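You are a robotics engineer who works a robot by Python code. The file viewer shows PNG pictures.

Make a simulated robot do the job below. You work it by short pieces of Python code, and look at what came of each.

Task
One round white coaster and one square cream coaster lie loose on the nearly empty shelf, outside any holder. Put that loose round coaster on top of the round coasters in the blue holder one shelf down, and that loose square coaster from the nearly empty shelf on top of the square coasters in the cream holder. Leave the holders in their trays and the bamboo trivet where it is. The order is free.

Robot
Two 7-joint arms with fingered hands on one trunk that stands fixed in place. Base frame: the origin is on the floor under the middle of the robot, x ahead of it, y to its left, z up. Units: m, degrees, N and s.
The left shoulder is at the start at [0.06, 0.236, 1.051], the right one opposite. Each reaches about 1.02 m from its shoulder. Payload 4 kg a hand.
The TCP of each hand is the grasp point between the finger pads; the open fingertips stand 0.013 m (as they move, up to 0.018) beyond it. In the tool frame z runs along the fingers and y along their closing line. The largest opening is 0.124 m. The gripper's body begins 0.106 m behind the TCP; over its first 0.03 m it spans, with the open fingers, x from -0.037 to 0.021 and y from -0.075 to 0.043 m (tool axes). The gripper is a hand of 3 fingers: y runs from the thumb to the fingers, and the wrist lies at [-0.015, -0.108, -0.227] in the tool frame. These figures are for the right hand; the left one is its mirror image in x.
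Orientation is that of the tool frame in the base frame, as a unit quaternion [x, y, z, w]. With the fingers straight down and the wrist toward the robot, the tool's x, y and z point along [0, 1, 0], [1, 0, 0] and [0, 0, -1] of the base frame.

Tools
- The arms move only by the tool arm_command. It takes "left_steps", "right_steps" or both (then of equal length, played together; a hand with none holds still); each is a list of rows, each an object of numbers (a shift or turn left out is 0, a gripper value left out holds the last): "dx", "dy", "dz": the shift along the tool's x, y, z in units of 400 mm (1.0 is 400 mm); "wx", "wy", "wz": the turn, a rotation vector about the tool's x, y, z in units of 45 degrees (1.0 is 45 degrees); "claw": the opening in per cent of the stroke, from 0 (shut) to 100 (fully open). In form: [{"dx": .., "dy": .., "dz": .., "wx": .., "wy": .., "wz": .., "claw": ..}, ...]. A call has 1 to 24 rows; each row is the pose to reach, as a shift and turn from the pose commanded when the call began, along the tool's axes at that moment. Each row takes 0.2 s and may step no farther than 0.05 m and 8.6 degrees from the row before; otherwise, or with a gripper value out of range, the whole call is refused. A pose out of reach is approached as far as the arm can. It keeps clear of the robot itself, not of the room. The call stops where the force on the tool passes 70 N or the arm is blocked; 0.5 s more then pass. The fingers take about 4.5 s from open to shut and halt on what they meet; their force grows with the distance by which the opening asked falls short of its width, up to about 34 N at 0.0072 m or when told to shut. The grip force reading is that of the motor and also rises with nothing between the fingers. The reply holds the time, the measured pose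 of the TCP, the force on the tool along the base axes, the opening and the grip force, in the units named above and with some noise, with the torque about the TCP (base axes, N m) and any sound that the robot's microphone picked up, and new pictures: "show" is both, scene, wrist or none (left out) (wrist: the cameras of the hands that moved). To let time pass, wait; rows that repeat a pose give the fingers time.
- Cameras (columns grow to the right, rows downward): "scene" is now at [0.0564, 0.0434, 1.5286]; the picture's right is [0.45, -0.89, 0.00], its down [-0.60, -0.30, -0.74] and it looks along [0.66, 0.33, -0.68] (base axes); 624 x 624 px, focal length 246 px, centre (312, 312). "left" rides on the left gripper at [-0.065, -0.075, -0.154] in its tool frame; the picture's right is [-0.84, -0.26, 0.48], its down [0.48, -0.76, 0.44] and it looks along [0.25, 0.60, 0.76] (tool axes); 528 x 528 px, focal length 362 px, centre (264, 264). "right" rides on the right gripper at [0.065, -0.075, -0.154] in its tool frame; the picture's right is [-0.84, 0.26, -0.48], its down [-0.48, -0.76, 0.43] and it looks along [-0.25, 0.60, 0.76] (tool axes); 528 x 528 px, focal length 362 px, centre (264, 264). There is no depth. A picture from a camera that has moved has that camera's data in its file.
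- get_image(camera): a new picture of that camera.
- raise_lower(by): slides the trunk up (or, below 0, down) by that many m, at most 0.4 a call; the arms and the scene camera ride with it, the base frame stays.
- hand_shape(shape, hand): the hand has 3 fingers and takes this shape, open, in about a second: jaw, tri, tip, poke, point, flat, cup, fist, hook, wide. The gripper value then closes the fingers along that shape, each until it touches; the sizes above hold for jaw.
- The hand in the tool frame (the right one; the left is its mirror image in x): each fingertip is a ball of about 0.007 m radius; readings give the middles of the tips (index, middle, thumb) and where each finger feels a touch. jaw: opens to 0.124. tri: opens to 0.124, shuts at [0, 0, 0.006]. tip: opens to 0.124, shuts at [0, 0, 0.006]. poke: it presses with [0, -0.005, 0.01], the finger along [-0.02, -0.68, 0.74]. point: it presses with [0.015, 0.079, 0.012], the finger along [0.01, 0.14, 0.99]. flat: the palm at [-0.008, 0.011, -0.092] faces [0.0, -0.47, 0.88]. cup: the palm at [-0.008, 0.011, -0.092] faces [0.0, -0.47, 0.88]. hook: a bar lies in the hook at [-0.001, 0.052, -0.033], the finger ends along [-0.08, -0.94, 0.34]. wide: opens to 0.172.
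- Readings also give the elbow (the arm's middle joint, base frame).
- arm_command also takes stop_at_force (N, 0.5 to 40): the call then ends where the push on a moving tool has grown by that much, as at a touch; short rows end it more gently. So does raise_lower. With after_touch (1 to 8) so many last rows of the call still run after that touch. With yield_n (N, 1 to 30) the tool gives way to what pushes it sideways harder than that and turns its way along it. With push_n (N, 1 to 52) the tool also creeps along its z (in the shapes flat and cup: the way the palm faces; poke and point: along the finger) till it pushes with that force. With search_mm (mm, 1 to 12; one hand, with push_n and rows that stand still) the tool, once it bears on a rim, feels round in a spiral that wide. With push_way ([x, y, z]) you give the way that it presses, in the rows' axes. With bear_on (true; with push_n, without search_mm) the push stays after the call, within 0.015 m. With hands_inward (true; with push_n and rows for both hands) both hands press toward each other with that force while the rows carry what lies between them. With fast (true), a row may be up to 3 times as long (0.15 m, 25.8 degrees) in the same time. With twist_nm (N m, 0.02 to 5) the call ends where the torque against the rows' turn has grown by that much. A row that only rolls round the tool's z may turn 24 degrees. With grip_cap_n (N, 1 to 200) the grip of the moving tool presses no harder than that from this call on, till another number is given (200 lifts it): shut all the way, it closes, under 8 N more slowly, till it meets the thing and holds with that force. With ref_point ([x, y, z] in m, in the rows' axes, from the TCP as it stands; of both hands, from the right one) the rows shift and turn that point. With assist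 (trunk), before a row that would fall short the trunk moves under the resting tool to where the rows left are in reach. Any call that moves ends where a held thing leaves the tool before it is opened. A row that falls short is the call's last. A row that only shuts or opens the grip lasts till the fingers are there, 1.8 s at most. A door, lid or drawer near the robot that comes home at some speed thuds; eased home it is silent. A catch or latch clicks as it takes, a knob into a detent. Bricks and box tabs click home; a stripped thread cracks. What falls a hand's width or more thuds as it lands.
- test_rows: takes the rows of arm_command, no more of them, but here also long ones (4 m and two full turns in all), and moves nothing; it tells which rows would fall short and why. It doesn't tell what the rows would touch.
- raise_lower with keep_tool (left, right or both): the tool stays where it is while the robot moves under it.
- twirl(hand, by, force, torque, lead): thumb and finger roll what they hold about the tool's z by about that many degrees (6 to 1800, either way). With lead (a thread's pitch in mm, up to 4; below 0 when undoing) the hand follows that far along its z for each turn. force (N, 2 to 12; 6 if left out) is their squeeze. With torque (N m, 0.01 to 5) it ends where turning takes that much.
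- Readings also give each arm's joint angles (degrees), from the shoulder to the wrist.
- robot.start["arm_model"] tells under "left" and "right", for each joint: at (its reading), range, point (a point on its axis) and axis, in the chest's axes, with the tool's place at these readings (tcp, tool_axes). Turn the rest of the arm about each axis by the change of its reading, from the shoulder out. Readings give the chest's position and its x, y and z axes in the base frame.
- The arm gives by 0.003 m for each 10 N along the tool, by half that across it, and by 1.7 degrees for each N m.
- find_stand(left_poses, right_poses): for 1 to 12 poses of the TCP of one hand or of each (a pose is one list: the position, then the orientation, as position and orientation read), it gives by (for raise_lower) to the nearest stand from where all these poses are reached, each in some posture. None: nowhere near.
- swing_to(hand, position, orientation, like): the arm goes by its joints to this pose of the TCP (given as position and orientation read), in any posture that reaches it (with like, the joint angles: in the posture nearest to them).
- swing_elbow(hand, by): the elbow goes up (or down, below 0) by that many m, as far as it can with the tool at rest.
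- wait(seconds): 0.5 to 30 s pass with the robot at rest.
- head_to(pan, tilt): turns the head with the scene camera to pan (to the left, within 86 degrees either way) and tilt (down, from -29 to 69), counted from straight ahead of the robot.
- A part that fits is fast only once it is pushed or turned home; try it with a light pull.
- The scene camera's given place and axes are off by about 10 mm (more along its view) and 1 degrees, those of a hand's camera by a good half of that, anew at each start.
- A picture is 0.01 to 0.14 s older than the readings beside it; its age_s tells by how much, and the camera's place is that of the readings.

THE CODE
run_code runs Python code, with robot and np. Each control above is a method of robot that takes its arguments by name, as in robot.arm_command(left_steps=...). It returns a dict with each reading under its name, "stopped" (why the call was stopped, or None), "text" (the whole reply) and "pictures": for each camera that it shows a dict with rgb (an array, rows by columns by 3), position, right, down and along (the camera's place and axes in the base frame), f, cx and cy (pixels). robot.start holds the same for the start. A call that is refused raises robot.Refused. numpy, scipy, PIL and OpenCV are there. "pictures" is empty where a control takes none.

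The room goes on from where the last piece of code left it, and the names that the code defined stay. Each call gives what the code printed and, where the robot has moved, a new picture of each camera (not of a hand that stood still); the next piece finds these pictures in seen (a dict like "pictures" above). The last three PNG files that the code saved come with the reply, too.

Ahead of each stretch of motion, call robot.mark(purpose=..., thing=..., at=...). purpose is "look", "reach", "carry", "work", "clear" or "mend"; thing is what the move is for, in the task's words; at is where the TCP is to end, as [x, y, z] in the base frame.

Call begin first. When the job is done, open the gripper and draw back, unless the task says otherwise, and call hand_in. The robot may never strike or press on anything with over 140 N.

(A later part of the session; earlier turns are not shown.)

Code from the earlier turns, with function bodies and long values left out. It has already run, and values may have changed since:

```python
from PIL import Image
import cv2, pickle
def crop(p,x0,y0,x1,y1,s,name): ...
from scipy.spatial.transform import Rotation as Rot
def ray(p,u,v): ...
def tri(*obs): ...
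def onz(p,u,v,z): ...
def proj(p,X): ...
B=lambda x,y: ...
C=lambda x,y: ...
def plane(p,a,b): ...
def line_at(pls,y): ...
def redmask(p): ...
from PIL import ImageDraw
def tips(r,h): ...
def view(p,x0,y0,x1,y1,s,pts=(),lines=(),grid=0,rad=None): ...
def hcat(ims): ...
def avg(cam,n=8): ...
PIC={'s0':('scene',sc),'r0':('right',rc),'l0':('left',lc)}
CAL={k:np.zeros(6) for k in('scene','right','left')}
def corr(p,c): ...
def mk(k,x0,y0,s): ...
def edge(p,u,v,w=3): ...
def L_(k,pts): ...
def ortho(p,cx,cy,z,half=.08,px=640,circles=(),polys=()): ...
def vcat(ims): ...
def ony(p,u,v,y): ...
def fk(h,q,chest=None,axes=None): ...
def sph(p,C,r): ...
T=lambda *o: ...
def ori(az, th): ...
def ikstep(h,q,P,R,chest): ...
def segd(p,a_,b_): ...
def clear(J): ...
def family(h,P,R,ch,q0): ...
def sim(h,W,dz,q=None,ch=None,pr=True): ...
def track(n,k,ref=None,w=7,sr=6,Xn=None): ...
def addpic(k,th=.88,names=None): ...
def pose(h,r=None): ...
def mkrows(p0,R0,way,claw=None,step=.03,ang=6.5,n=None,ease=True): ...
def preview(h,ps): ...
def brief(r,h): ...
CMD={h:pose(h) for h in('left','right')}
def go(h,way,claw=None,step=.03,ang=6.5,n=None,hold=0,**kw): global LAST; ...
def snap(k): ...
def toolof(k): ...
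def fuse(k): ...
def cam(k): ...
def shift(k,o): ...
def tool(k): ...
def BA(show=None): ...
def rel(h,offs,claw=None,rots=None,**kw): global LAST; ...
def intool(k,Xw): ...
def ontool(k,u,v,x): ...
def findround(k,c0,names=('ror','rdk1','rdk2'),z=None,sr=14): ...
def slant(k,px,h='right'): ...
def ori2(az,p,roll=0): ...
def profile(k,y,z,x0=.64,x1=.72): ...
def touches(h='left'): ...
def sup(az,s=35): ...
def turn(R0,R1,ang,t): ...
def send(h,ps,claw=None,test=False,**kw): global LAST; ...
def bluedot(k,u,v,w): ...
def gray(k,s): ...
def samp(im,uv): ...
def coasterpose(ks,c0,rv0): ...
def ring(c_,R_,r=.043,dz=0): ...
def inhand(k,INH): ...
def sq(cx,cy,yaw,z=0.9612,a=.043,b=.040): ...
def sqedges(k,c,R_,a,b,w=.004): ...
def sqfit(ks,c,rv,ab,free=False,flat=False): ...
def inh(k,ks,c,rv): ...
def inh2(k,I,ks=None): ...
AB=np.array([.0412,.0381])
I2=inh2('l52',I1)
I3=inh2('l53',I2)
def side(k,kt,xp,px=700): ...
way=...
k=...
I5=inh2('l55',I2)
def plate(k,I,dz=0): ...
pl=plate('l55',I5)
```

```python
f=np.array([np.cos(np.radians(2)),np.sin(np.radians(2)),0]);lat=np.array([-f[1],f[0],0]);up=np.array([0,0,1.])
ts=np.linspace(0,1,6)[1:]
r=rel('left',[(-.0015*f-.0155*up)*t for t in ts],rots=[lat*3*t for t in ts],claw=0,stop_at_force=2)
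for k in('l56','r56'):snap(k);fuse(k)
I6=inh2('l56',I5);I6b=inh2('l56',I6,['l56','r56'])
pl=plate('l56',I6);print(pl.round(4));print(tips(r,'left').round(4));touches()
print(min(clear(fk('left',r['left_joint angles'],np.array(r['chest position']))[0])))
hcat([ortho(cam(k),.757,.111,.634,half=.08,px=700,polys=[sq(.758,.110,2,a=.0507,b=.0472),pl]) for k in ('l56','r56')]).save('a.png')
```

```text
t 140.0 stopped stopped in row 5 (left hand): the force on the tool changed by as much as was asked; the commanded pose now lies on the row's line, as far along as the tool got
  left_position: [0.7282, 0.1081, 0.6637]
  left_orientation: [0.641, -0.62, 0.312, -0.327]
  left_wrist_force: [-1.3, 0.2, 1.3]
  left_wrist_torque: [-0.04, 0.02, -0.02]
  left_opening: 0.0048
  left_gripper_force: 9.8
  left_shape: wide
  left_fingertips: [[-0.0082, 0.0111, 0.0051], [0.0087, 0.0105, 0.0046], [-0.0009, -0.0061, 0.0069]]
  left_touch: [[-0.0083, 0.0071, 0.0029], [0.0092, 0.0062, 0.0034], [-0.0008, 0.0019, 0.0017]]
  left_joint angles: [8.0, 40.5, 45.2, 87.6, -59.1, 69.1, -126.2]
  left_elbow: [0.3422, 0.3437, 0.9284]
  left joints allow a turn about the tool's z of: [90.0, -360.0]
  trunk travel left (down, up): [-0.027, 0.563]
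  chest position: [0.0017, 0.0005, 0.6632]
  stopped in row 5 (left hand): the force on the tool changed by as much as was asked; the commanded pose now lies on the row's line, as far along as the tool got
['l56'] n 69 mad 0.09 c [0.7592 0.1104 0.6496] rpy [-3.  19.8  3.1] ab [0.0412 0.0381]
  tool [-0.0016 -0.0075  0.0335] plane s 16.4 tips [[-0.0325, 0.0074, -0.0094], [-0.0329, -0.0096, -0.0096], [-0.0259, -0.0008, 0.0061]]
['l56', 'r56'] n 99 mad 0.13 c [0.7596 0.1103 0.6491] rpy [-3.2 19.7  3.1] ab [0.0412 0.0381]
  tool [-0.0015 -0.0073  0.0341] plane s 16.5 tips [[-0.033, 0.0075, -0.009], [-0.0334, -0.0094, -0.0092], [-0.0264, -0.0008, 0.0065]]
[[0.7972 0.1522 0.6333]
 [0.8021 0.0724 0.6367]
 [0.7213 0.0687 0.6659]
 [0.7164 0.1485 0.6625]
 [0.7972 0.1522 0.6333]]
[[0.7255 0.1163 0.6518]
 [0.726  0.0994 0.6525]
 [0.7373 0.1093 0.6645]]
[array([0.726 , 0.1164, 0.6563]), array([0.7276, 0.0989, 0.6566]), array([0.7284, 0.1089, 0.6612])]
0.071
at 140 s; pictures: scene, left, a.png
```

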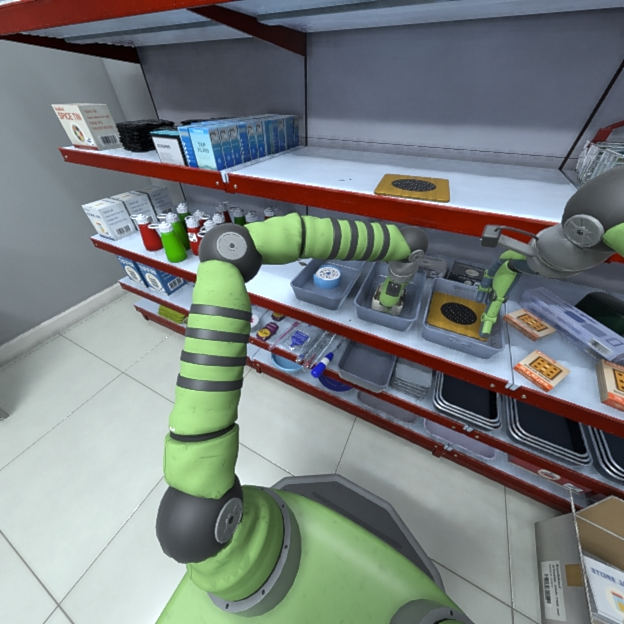

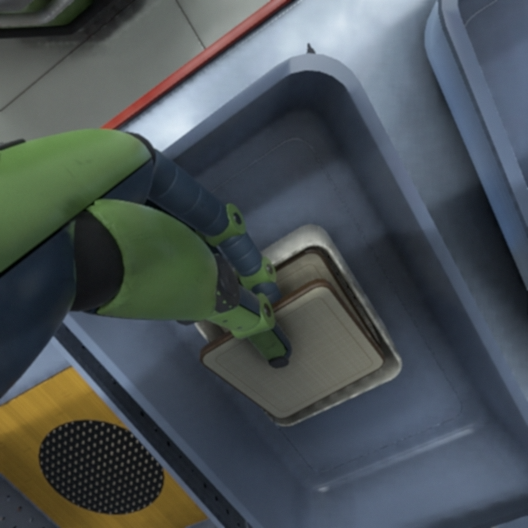

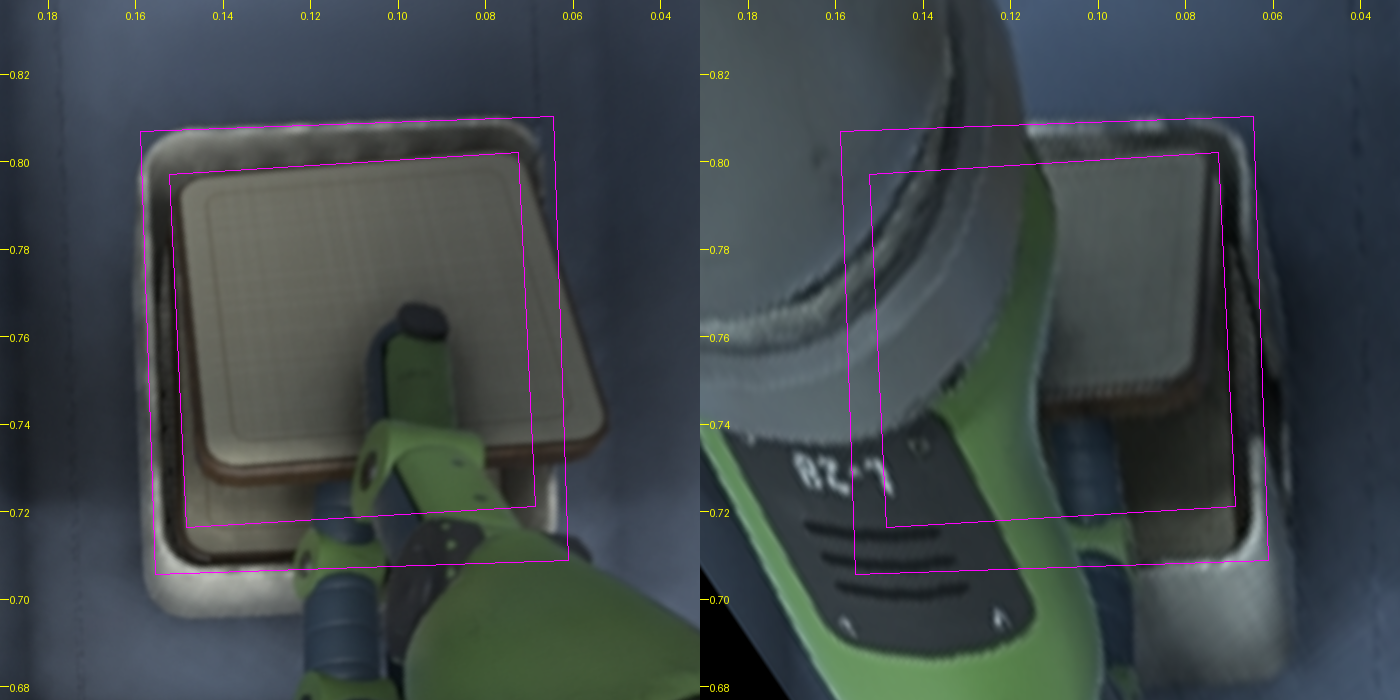

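```python
CMD['left']=tool('l56')
robot.mark(purpose='carry',thing='loose square cream coaster',at=[.741,.108,.673])
o=[(.001,.0017),(.002,.003),(.003,.0042),(.006,.0058),(.0095,.0076),(.012,.009),(.013,.0096)]
r=rel('left',[a*f+b*up for a,b in o],rots=[lat*a for a in(0,0,0,-1,-2,-2.8,-3)],claw=10)
for k in('l57','r57'):snap(k);fuse(k)
I7=inh('l57',['l57'],[.770,.110,.649],(Rot.from_euler('ZY',[2,32],degrees=True)).as_rotvec());I7b=inh2('l57',I7,['l57','r57'])
pl=plate('l57',I7);print(pl.round(4));print(tips(r,'left').round(4));touches()
hcat([ortho(cam(k),.757,.111,.634,half=.08,px=600,polys=[sq(.758,.110,2,a=.0507,b=.0472),pl]) for k in ('l57','r57')]+[view(cam('l57'),160,190,440,470,600/280,lines=[pl])]).save('a.png')
```

```text
t 141.8 stopped None
  left_position: [0.7416, 0.1076, 0.6712]
  left_orientation: [0.633, -0.613, 0.329, -0.341]
  left_wrist_force: [-0.2, 0.2, -0.2]
  left_wrist_torque: [-0.01, 0.02, -0.02]
  left_opening: 0.0184
  left_gripper_force: 0.1
  left_shape: wide
  left_fingertips: [[-0.0076, 0.016, 0.0051], [0.0088, 0.0163, 0.0045], [-0.0001, -0.0165, 0.008]]
  left_joint angles: [7.6, 40.4, 44.6, 87.1, -61.1, 67.3, -125.7]
  left_elbow: [0.3408, 0.3437, 0.9247]
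  left joints allow a turn about the tool's z of: [100.0, -360.0]
  trunk travel left (down, up): [-0.027, 0.563]
  chest position: [0.0017, 0.0005, 0.6633]
['l57'] n 33 mad 0.13 c [0.7702 0.1109 0.6491] rpy [ 0.7 31.1  1.6] ab [0.0412 0.0381]
  tool [-0.0026  0.0019  0.0366] plane s 2.4 tips [[-0.032, 0.0048, -0.0128], [-0.0326, -0.0116, -0.0128], [-0.0278, -0.0021, 0.0196]]
['l57', 'r57'] n 43 mad 0.15 c [0.7703 0.1102 0.6468] rpy [-0.4 32.9  1.3] ab [0.0412 0.0381]
  tool [-0.0019  0.0038  0.0379] plane s 0.6 tips [[-0.033, 0.0054, -0.0119], [-0.0334, -0.011, -0.0121], [-0.0296, -0.002, 0.0206]]
[[0.8061 0.1521 0.6276]
 [0.8079 0.0721 0.6262]
 [0.7343 0.0696 0.6706]
 [0.7325 0.1496 0.6721]
 [0.8061 0.1521 0.6276]]
[[0.7368 0.1151 0.6551]
 [0.7367 0.0987 0.6551]
 [0.7574 0.1082 0.6806]]
[]
at 142 s; pictures: scene, left, a.png
```

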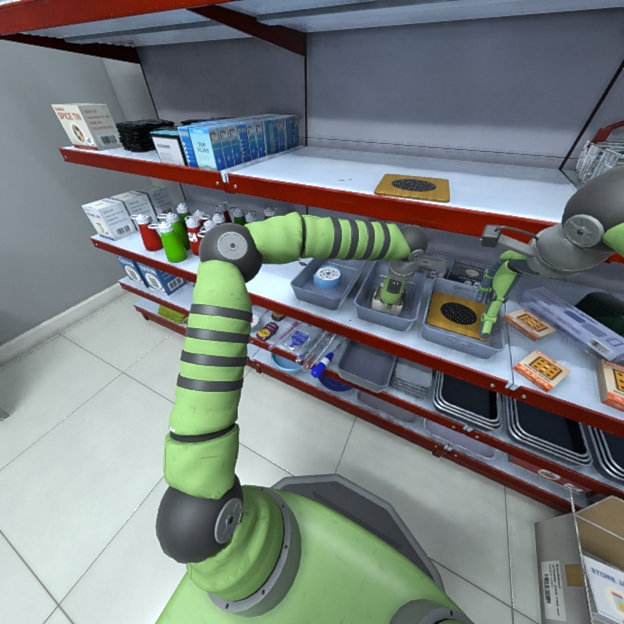

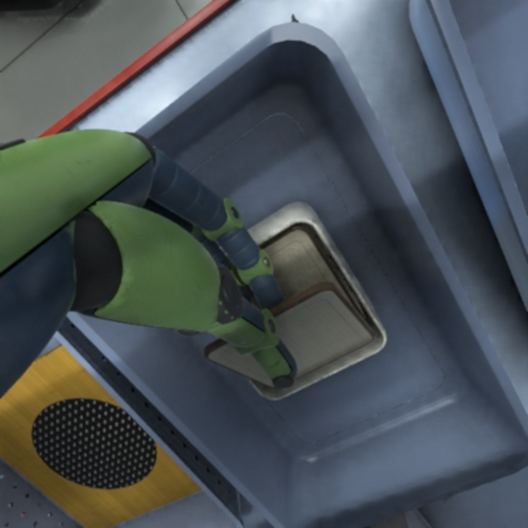

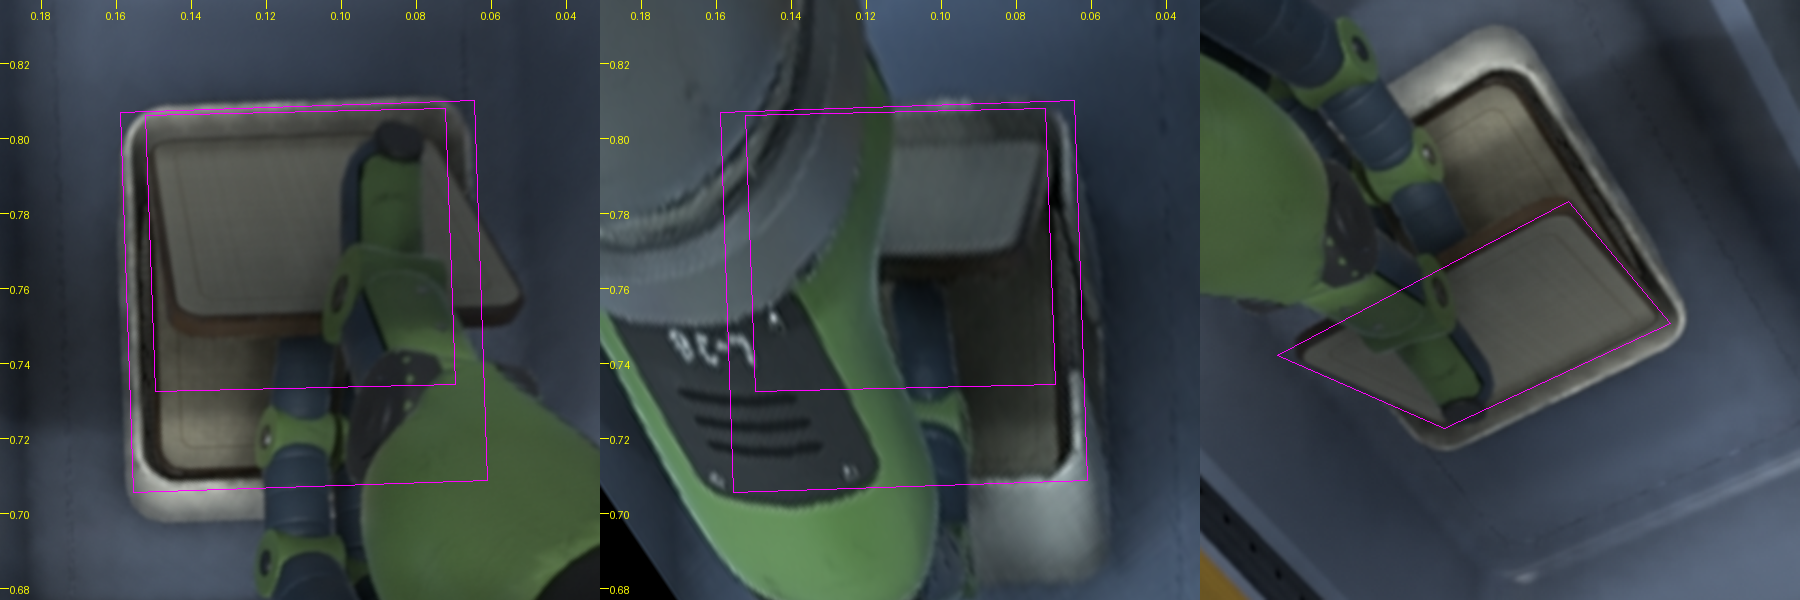

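```python
robot.mark(purpose='clear',thing='loose square cream coaster',at=[.55,.16,.74])
r=rel('left',[-.012*f+.005*up],claw=10)
for k in('l58','r58'):snap(k);fuse(k)
I8=inh('l58',['l58'],[.768,.110,.648],(Rot.from_euler('ZY',[2,30],degrees=True)).as_rotvec());I8b=inh2('l58',I8,['l58','r58'])
pl=plate('l58',I8);print(pl.round(4));print(tips(r,'left').round(4));touches()
hcat([ortho(cam(k),.757,.111,.634,half=.08,px=600,polys=[sq(.758,.110,2,a=.0507,b=.0472),pl]) for k in ('l58','r58')]+[view(cam('l58'),160,190,440,470,600/280,lines=[pl])]).save('a.png')
```

```text
t 142.6 stopped None
  left_position: [0.7288, 0.1071, 0.6738]
  left_orientation: [0.632, -0.613, 0.33, -0.341]
  left_wrist_force: [-1.2, 0.6, -0.1]
  left_wrist_torque: [-0.04, 0.0, 0.04]
  left_opening: 0.0183
  left_gripper_force: 0.1
  left_shape: wide
  left_fingertips: [[-0.0076, 0.016, 0.0051], [0.0088, 0.0163, 0.0045], [-0.0001, -0.0165, 0.008]]
  left_joint angles: [8.0, 38.8, 45.0, 89.4, -60.5, 66.8, -124.8]
  left_elbow: [0.3307, 0.3476, 0.9346]
  left joints allow a turn about the tool's z of: [100.0, -360.0]
  trunk travel left (down, up): [-0.027, 0.563]
  chest position: [0.0017, 0.0005, 0.6633]
['l58'] n 32 mad 0.08 c [0.7717 0.1109 0.6444] rpy [-0.3 26.9  2.2] ab [0.0412 0.0381]
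  tool [-0.0024  0.0006  0.0525] plane s 6.5 tips [[-0.0488, 0.0055, -0.0099], [-0.0495, -0.0109, -0.0102], [-0.0423, -0.0021, 0.022]]
['l58', 'r58'] n 64 mad 0.21 c [0.7715 0.111  0.645 ] rpy [-0.7 26.5  1.8] ab [0.0412 0.0381]
  tool [-0.0025  0.0002  0.052 ] plane s 6.9 tips [[-0.0485, 0.0051, -0.0101], [-0.0491, -0.0113, -0.0104], [-0.0417, -0.0026, 0.0218]]
[[0.8085 0.1524 0.6251]
 [0.8115 0.0725 0.6248]
 [0.7349 0.0695 0.6637]
 [0.7319 0.1494 0.664 ]
 [0.8085 0.1524 0.6251]]
[[0.724  0.1146 0.6576]
 [0.7239 0.0982 0.6577]
 [0.7445 0.1077 0.6832]]
[]
at 143 s; pictures: scene, left, a.png
```

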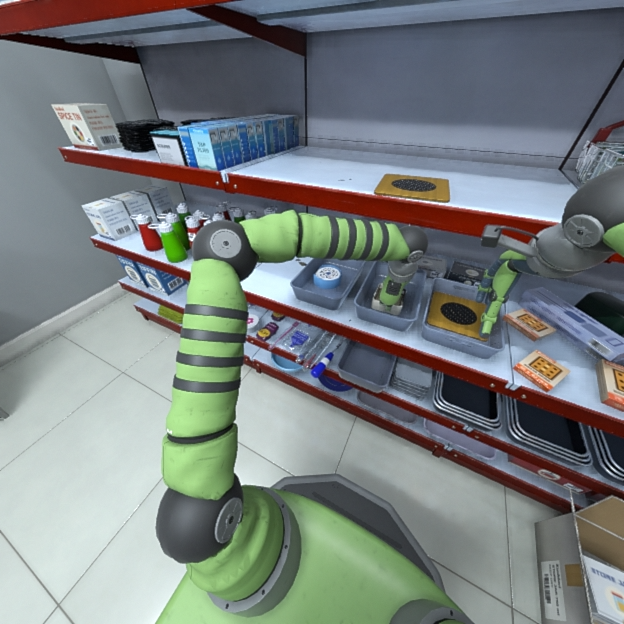

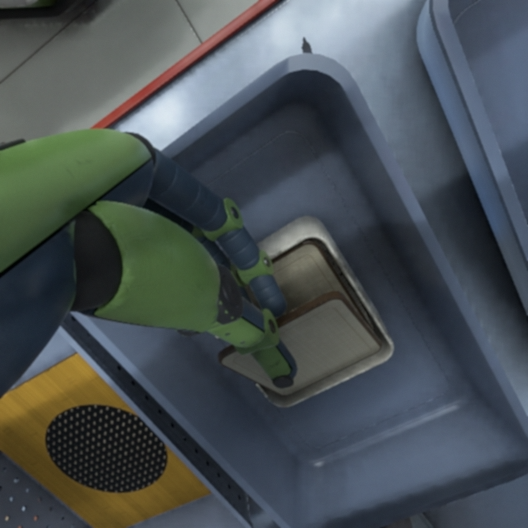

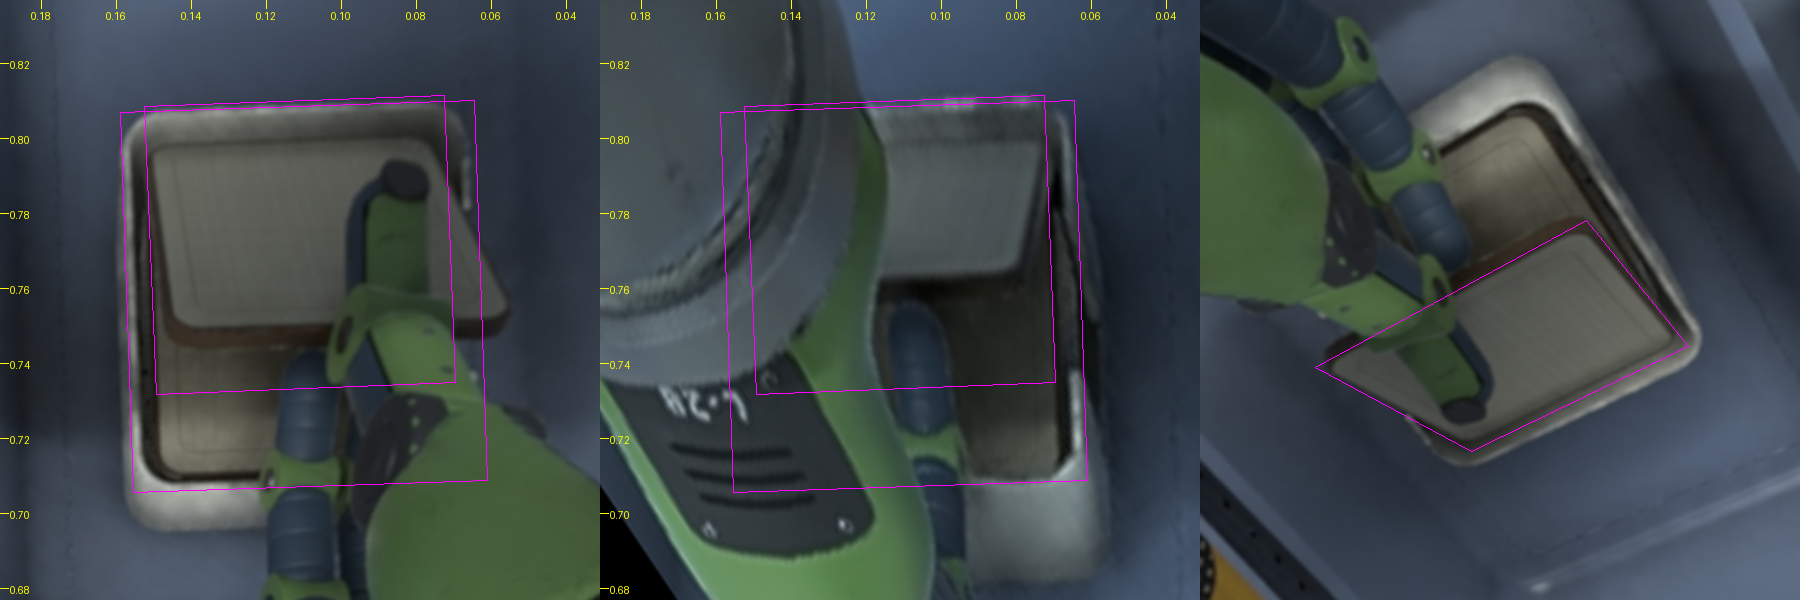

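```python
p0,R0=CMD['left']
ps=[(p0-.004*f-.001*up,R0),(p0-.009*f,R0),(p0-.016*f+.006*up,R0)]
_,p2=mkrows(ps[-1][0],R0,[(np.array([.688,.108,.708]),sup(2,32)),(np.array([.62,.14,.735]),sup(2,32)),(np.array([.54,.20,.75]),sup(2,32))],n=11)
ps+=p2;preview('left',ps)
robot.mark(purpose='clear',thing='loose square cream coaster',at=[.54,.20,.75])
r=send('left',ps,claw=[10]*4+[70]*10);brief(r,'left')
for k in('l59','r59'):snap(k);fuse(k)
snap('s59')
vcat([hcat([ortho(cam(k),.757,.111,.6265,half=.08,px=450,polys=[sq(.758,.110,2,a=.0412,b=.0381)]) for k in ('l59','r59','s59','r54')]),
hcat([ortho(cam(k),.7865,.346,.6271,half=.08,px=450,circles=[(.7865,.346,.043)]) for k in ('l59','l53','s59','s45')])]).save('a.png')
Image.fromarray(cam('r59')['rgb']).save('b.png')
```

```text
[0.713 0.107 0.684] [   8.   37.   46.   92.  -60.   67. -124.] wr [0.583 0.086 0.898] cam [0.623 0.168 0.831] kn [0.636 0.105 0.639] 0.09
[0.676 0.11  0.715] [  10.   30.   48.   97.  -57.   66. -122.] wr [0.542 0.09  0.926] cam [0.583 0.172 0.86 ] kn [0.6   0.108 0.668] 0.118
[0.615 0.143 0.736] [  18.   19.   53.  107.  -50.   63. -125.] wr [0.481 0.123 0.947] cam [0.522 0.204 0.881] kn [0.539 0.14  0.69 ] 0.173
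[0.562 0.181 0.748] [  28.    5.   56.  116.  -39.   57. -134.] wr [0.428 0.161 0.959] cam [0.469 0.242 0.893] kn [0.486 0.178 0.701] 0.225
[0.54 0.2  0.75] [  32.   -2.   55.  119.  -31.   54. -142.] wr [0.405 0.18  0.961] cam [0.447 0.262 0.895] kn [0.464 0.197 0.703] 0.248
t 145.8 stopped None
  left_position: [0.5408, 0.1996, 0.7502]
  left_orientation: [0.63, -0.607, 0.339, -0.346]
  left_wrist_force: [-0.4, -1.0, 0.9]
  left_wrist_torque: [-0.03, 0.0, -0.03]
  left_opening: 0.1259
  left_gripper_force: 0.1
  left_shape: wide
  left_fingertips: [[-0.0077, 0.0675, 0.005], [0.0093, 0.0668, 0.0043], [0.0001, -0.0674, 0.0009]]
  left_joint angles: [29.1, -2.4, 51.7, 119.0, -30.6, 53.6, -142.6]
  left_elbow: [0.0821, 0.3512, 1.0461]
  left joints allow a turn about the tool's z of: [100.0, -80.0]
  trunk travel left (down, up): [-0.027, 0.563]
  chest position: [0.0012, 0.0006, 0.6633]
at 146 s; pictures: scene, left, a.png, b.png
```

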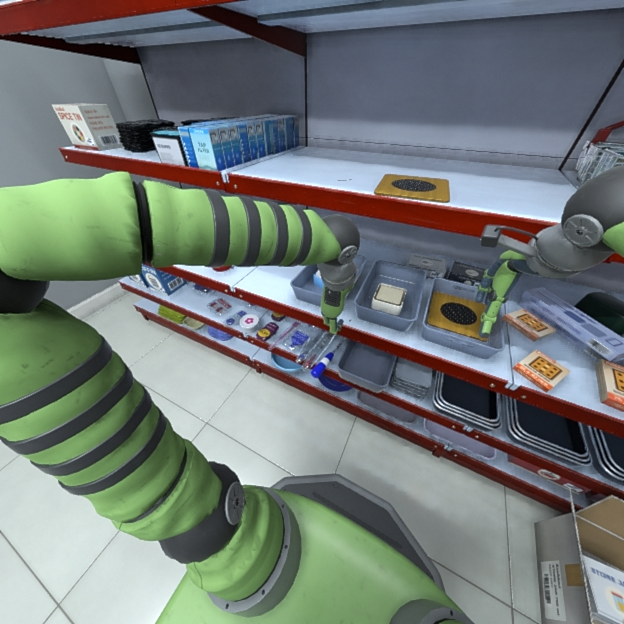

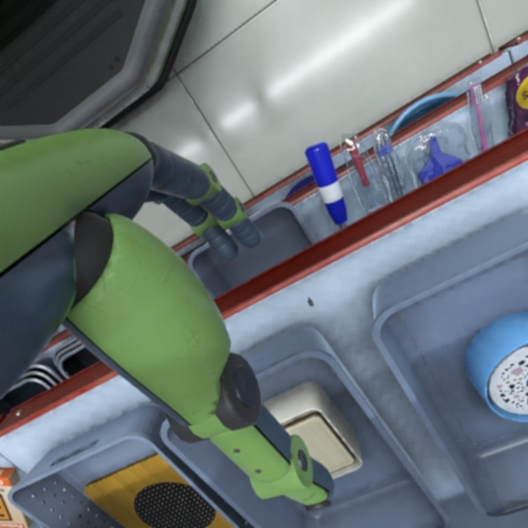

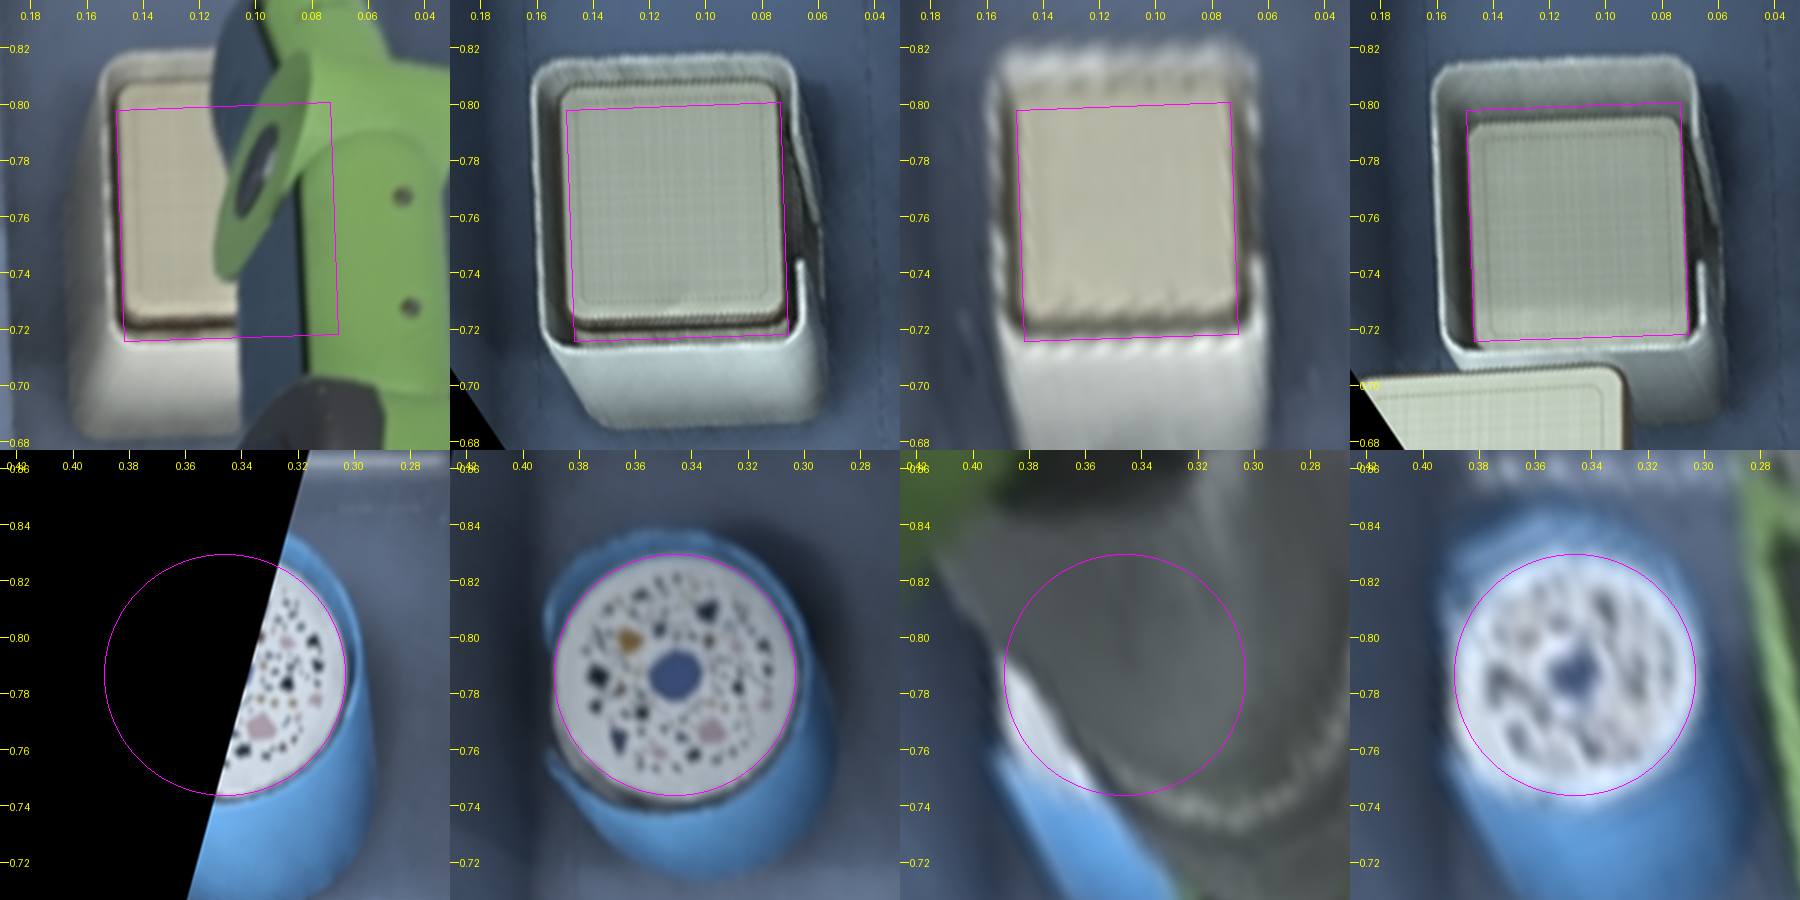

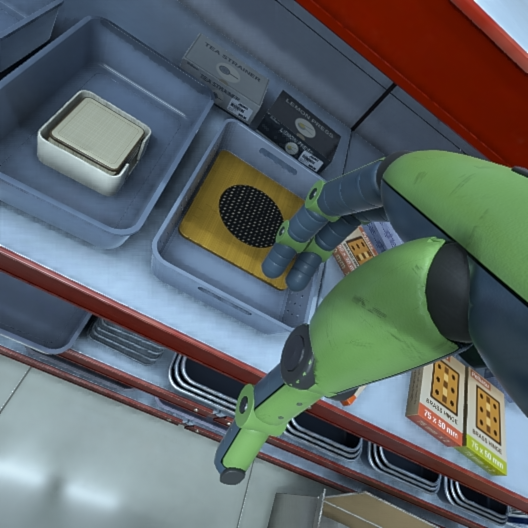

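```python
rv2=np.radians([0,0,2])
c,R_,_=sqfit(['r59'],[.766,.112,.6265],rv2,AB,flat=True)
sqfit(['r59','l59'],c,rv2,AB);sqfit(['r59'],c,rv2,AB)
sqfit(['r54','l25','l46','r52'],[.758,.110,.621],rv2,AB)
print(list(PIC)[:10])
s0=corr(robot.start['pictures']['scene'],CAL['scene'])
hcat([ortho(p,.78,.12,.9567,half=.14,px=560) for p in (s0,cam('s59'),cam('r52'))]).save('a.png')
hcat([view(cam('r54'),20,70,170,210,4),view(cam('r59'),20,70,170,210,4),view(cam('l59'),250,360,390,500,4)]).save('b.png')
```

```text
['r59'] n 84 mad 0.25 c [0.7653 0.112  0.6265] rpy [0.  0.  1.7] ab [0.0412 0.0381]
['r59', 'l59'] n 116 mad 0.2 c [0.7631 0.1112 0.6291] rpy [0.3 0.6 2.1] ab [0.0412 0.0381]
['r59'] n 84 mad 0.13 c [0.7635 0.1113 0.6286] rpy [0.3 0.7 2.3] ab [0.0412 0.0381]
['r54', 'l25', 'l46', 'r52'] n 319 mad 0.37 c [0.7557 0.1102 0.625 ] rpy [-0.1  1.4  2.2] ab [0.0412 0.0381]
['s0', 'r0', 'l0', 's1', 'r1', 'l1', 'l2', 'r2', 's2', 'l3']
at 146 s; pictures: a.png, b.png
```

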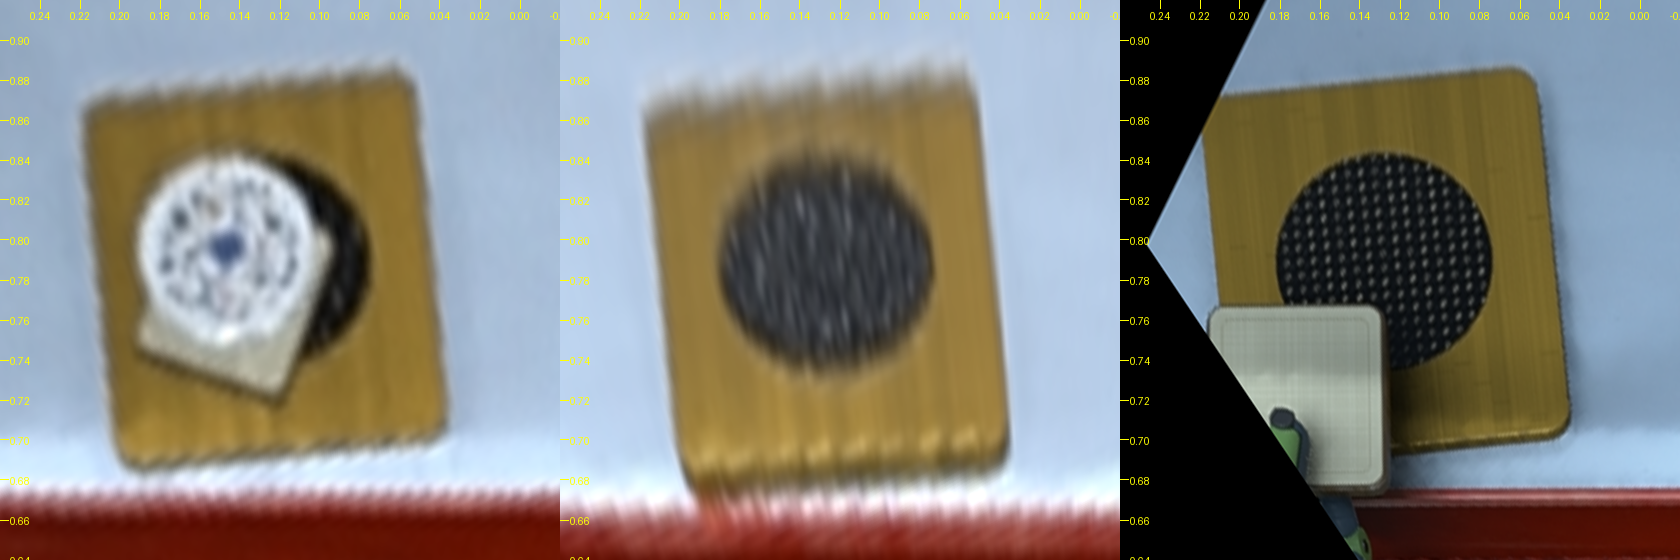

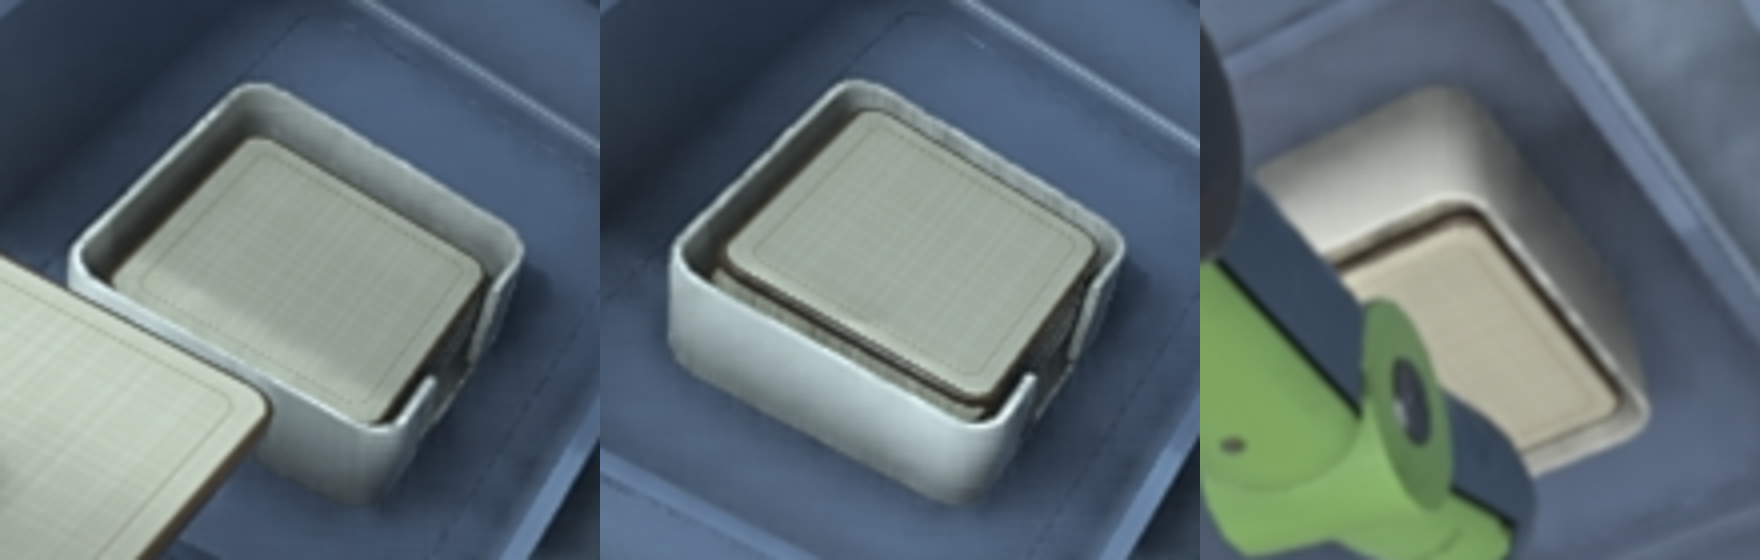

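Request:
hand_in()

```text
Handed in.
```

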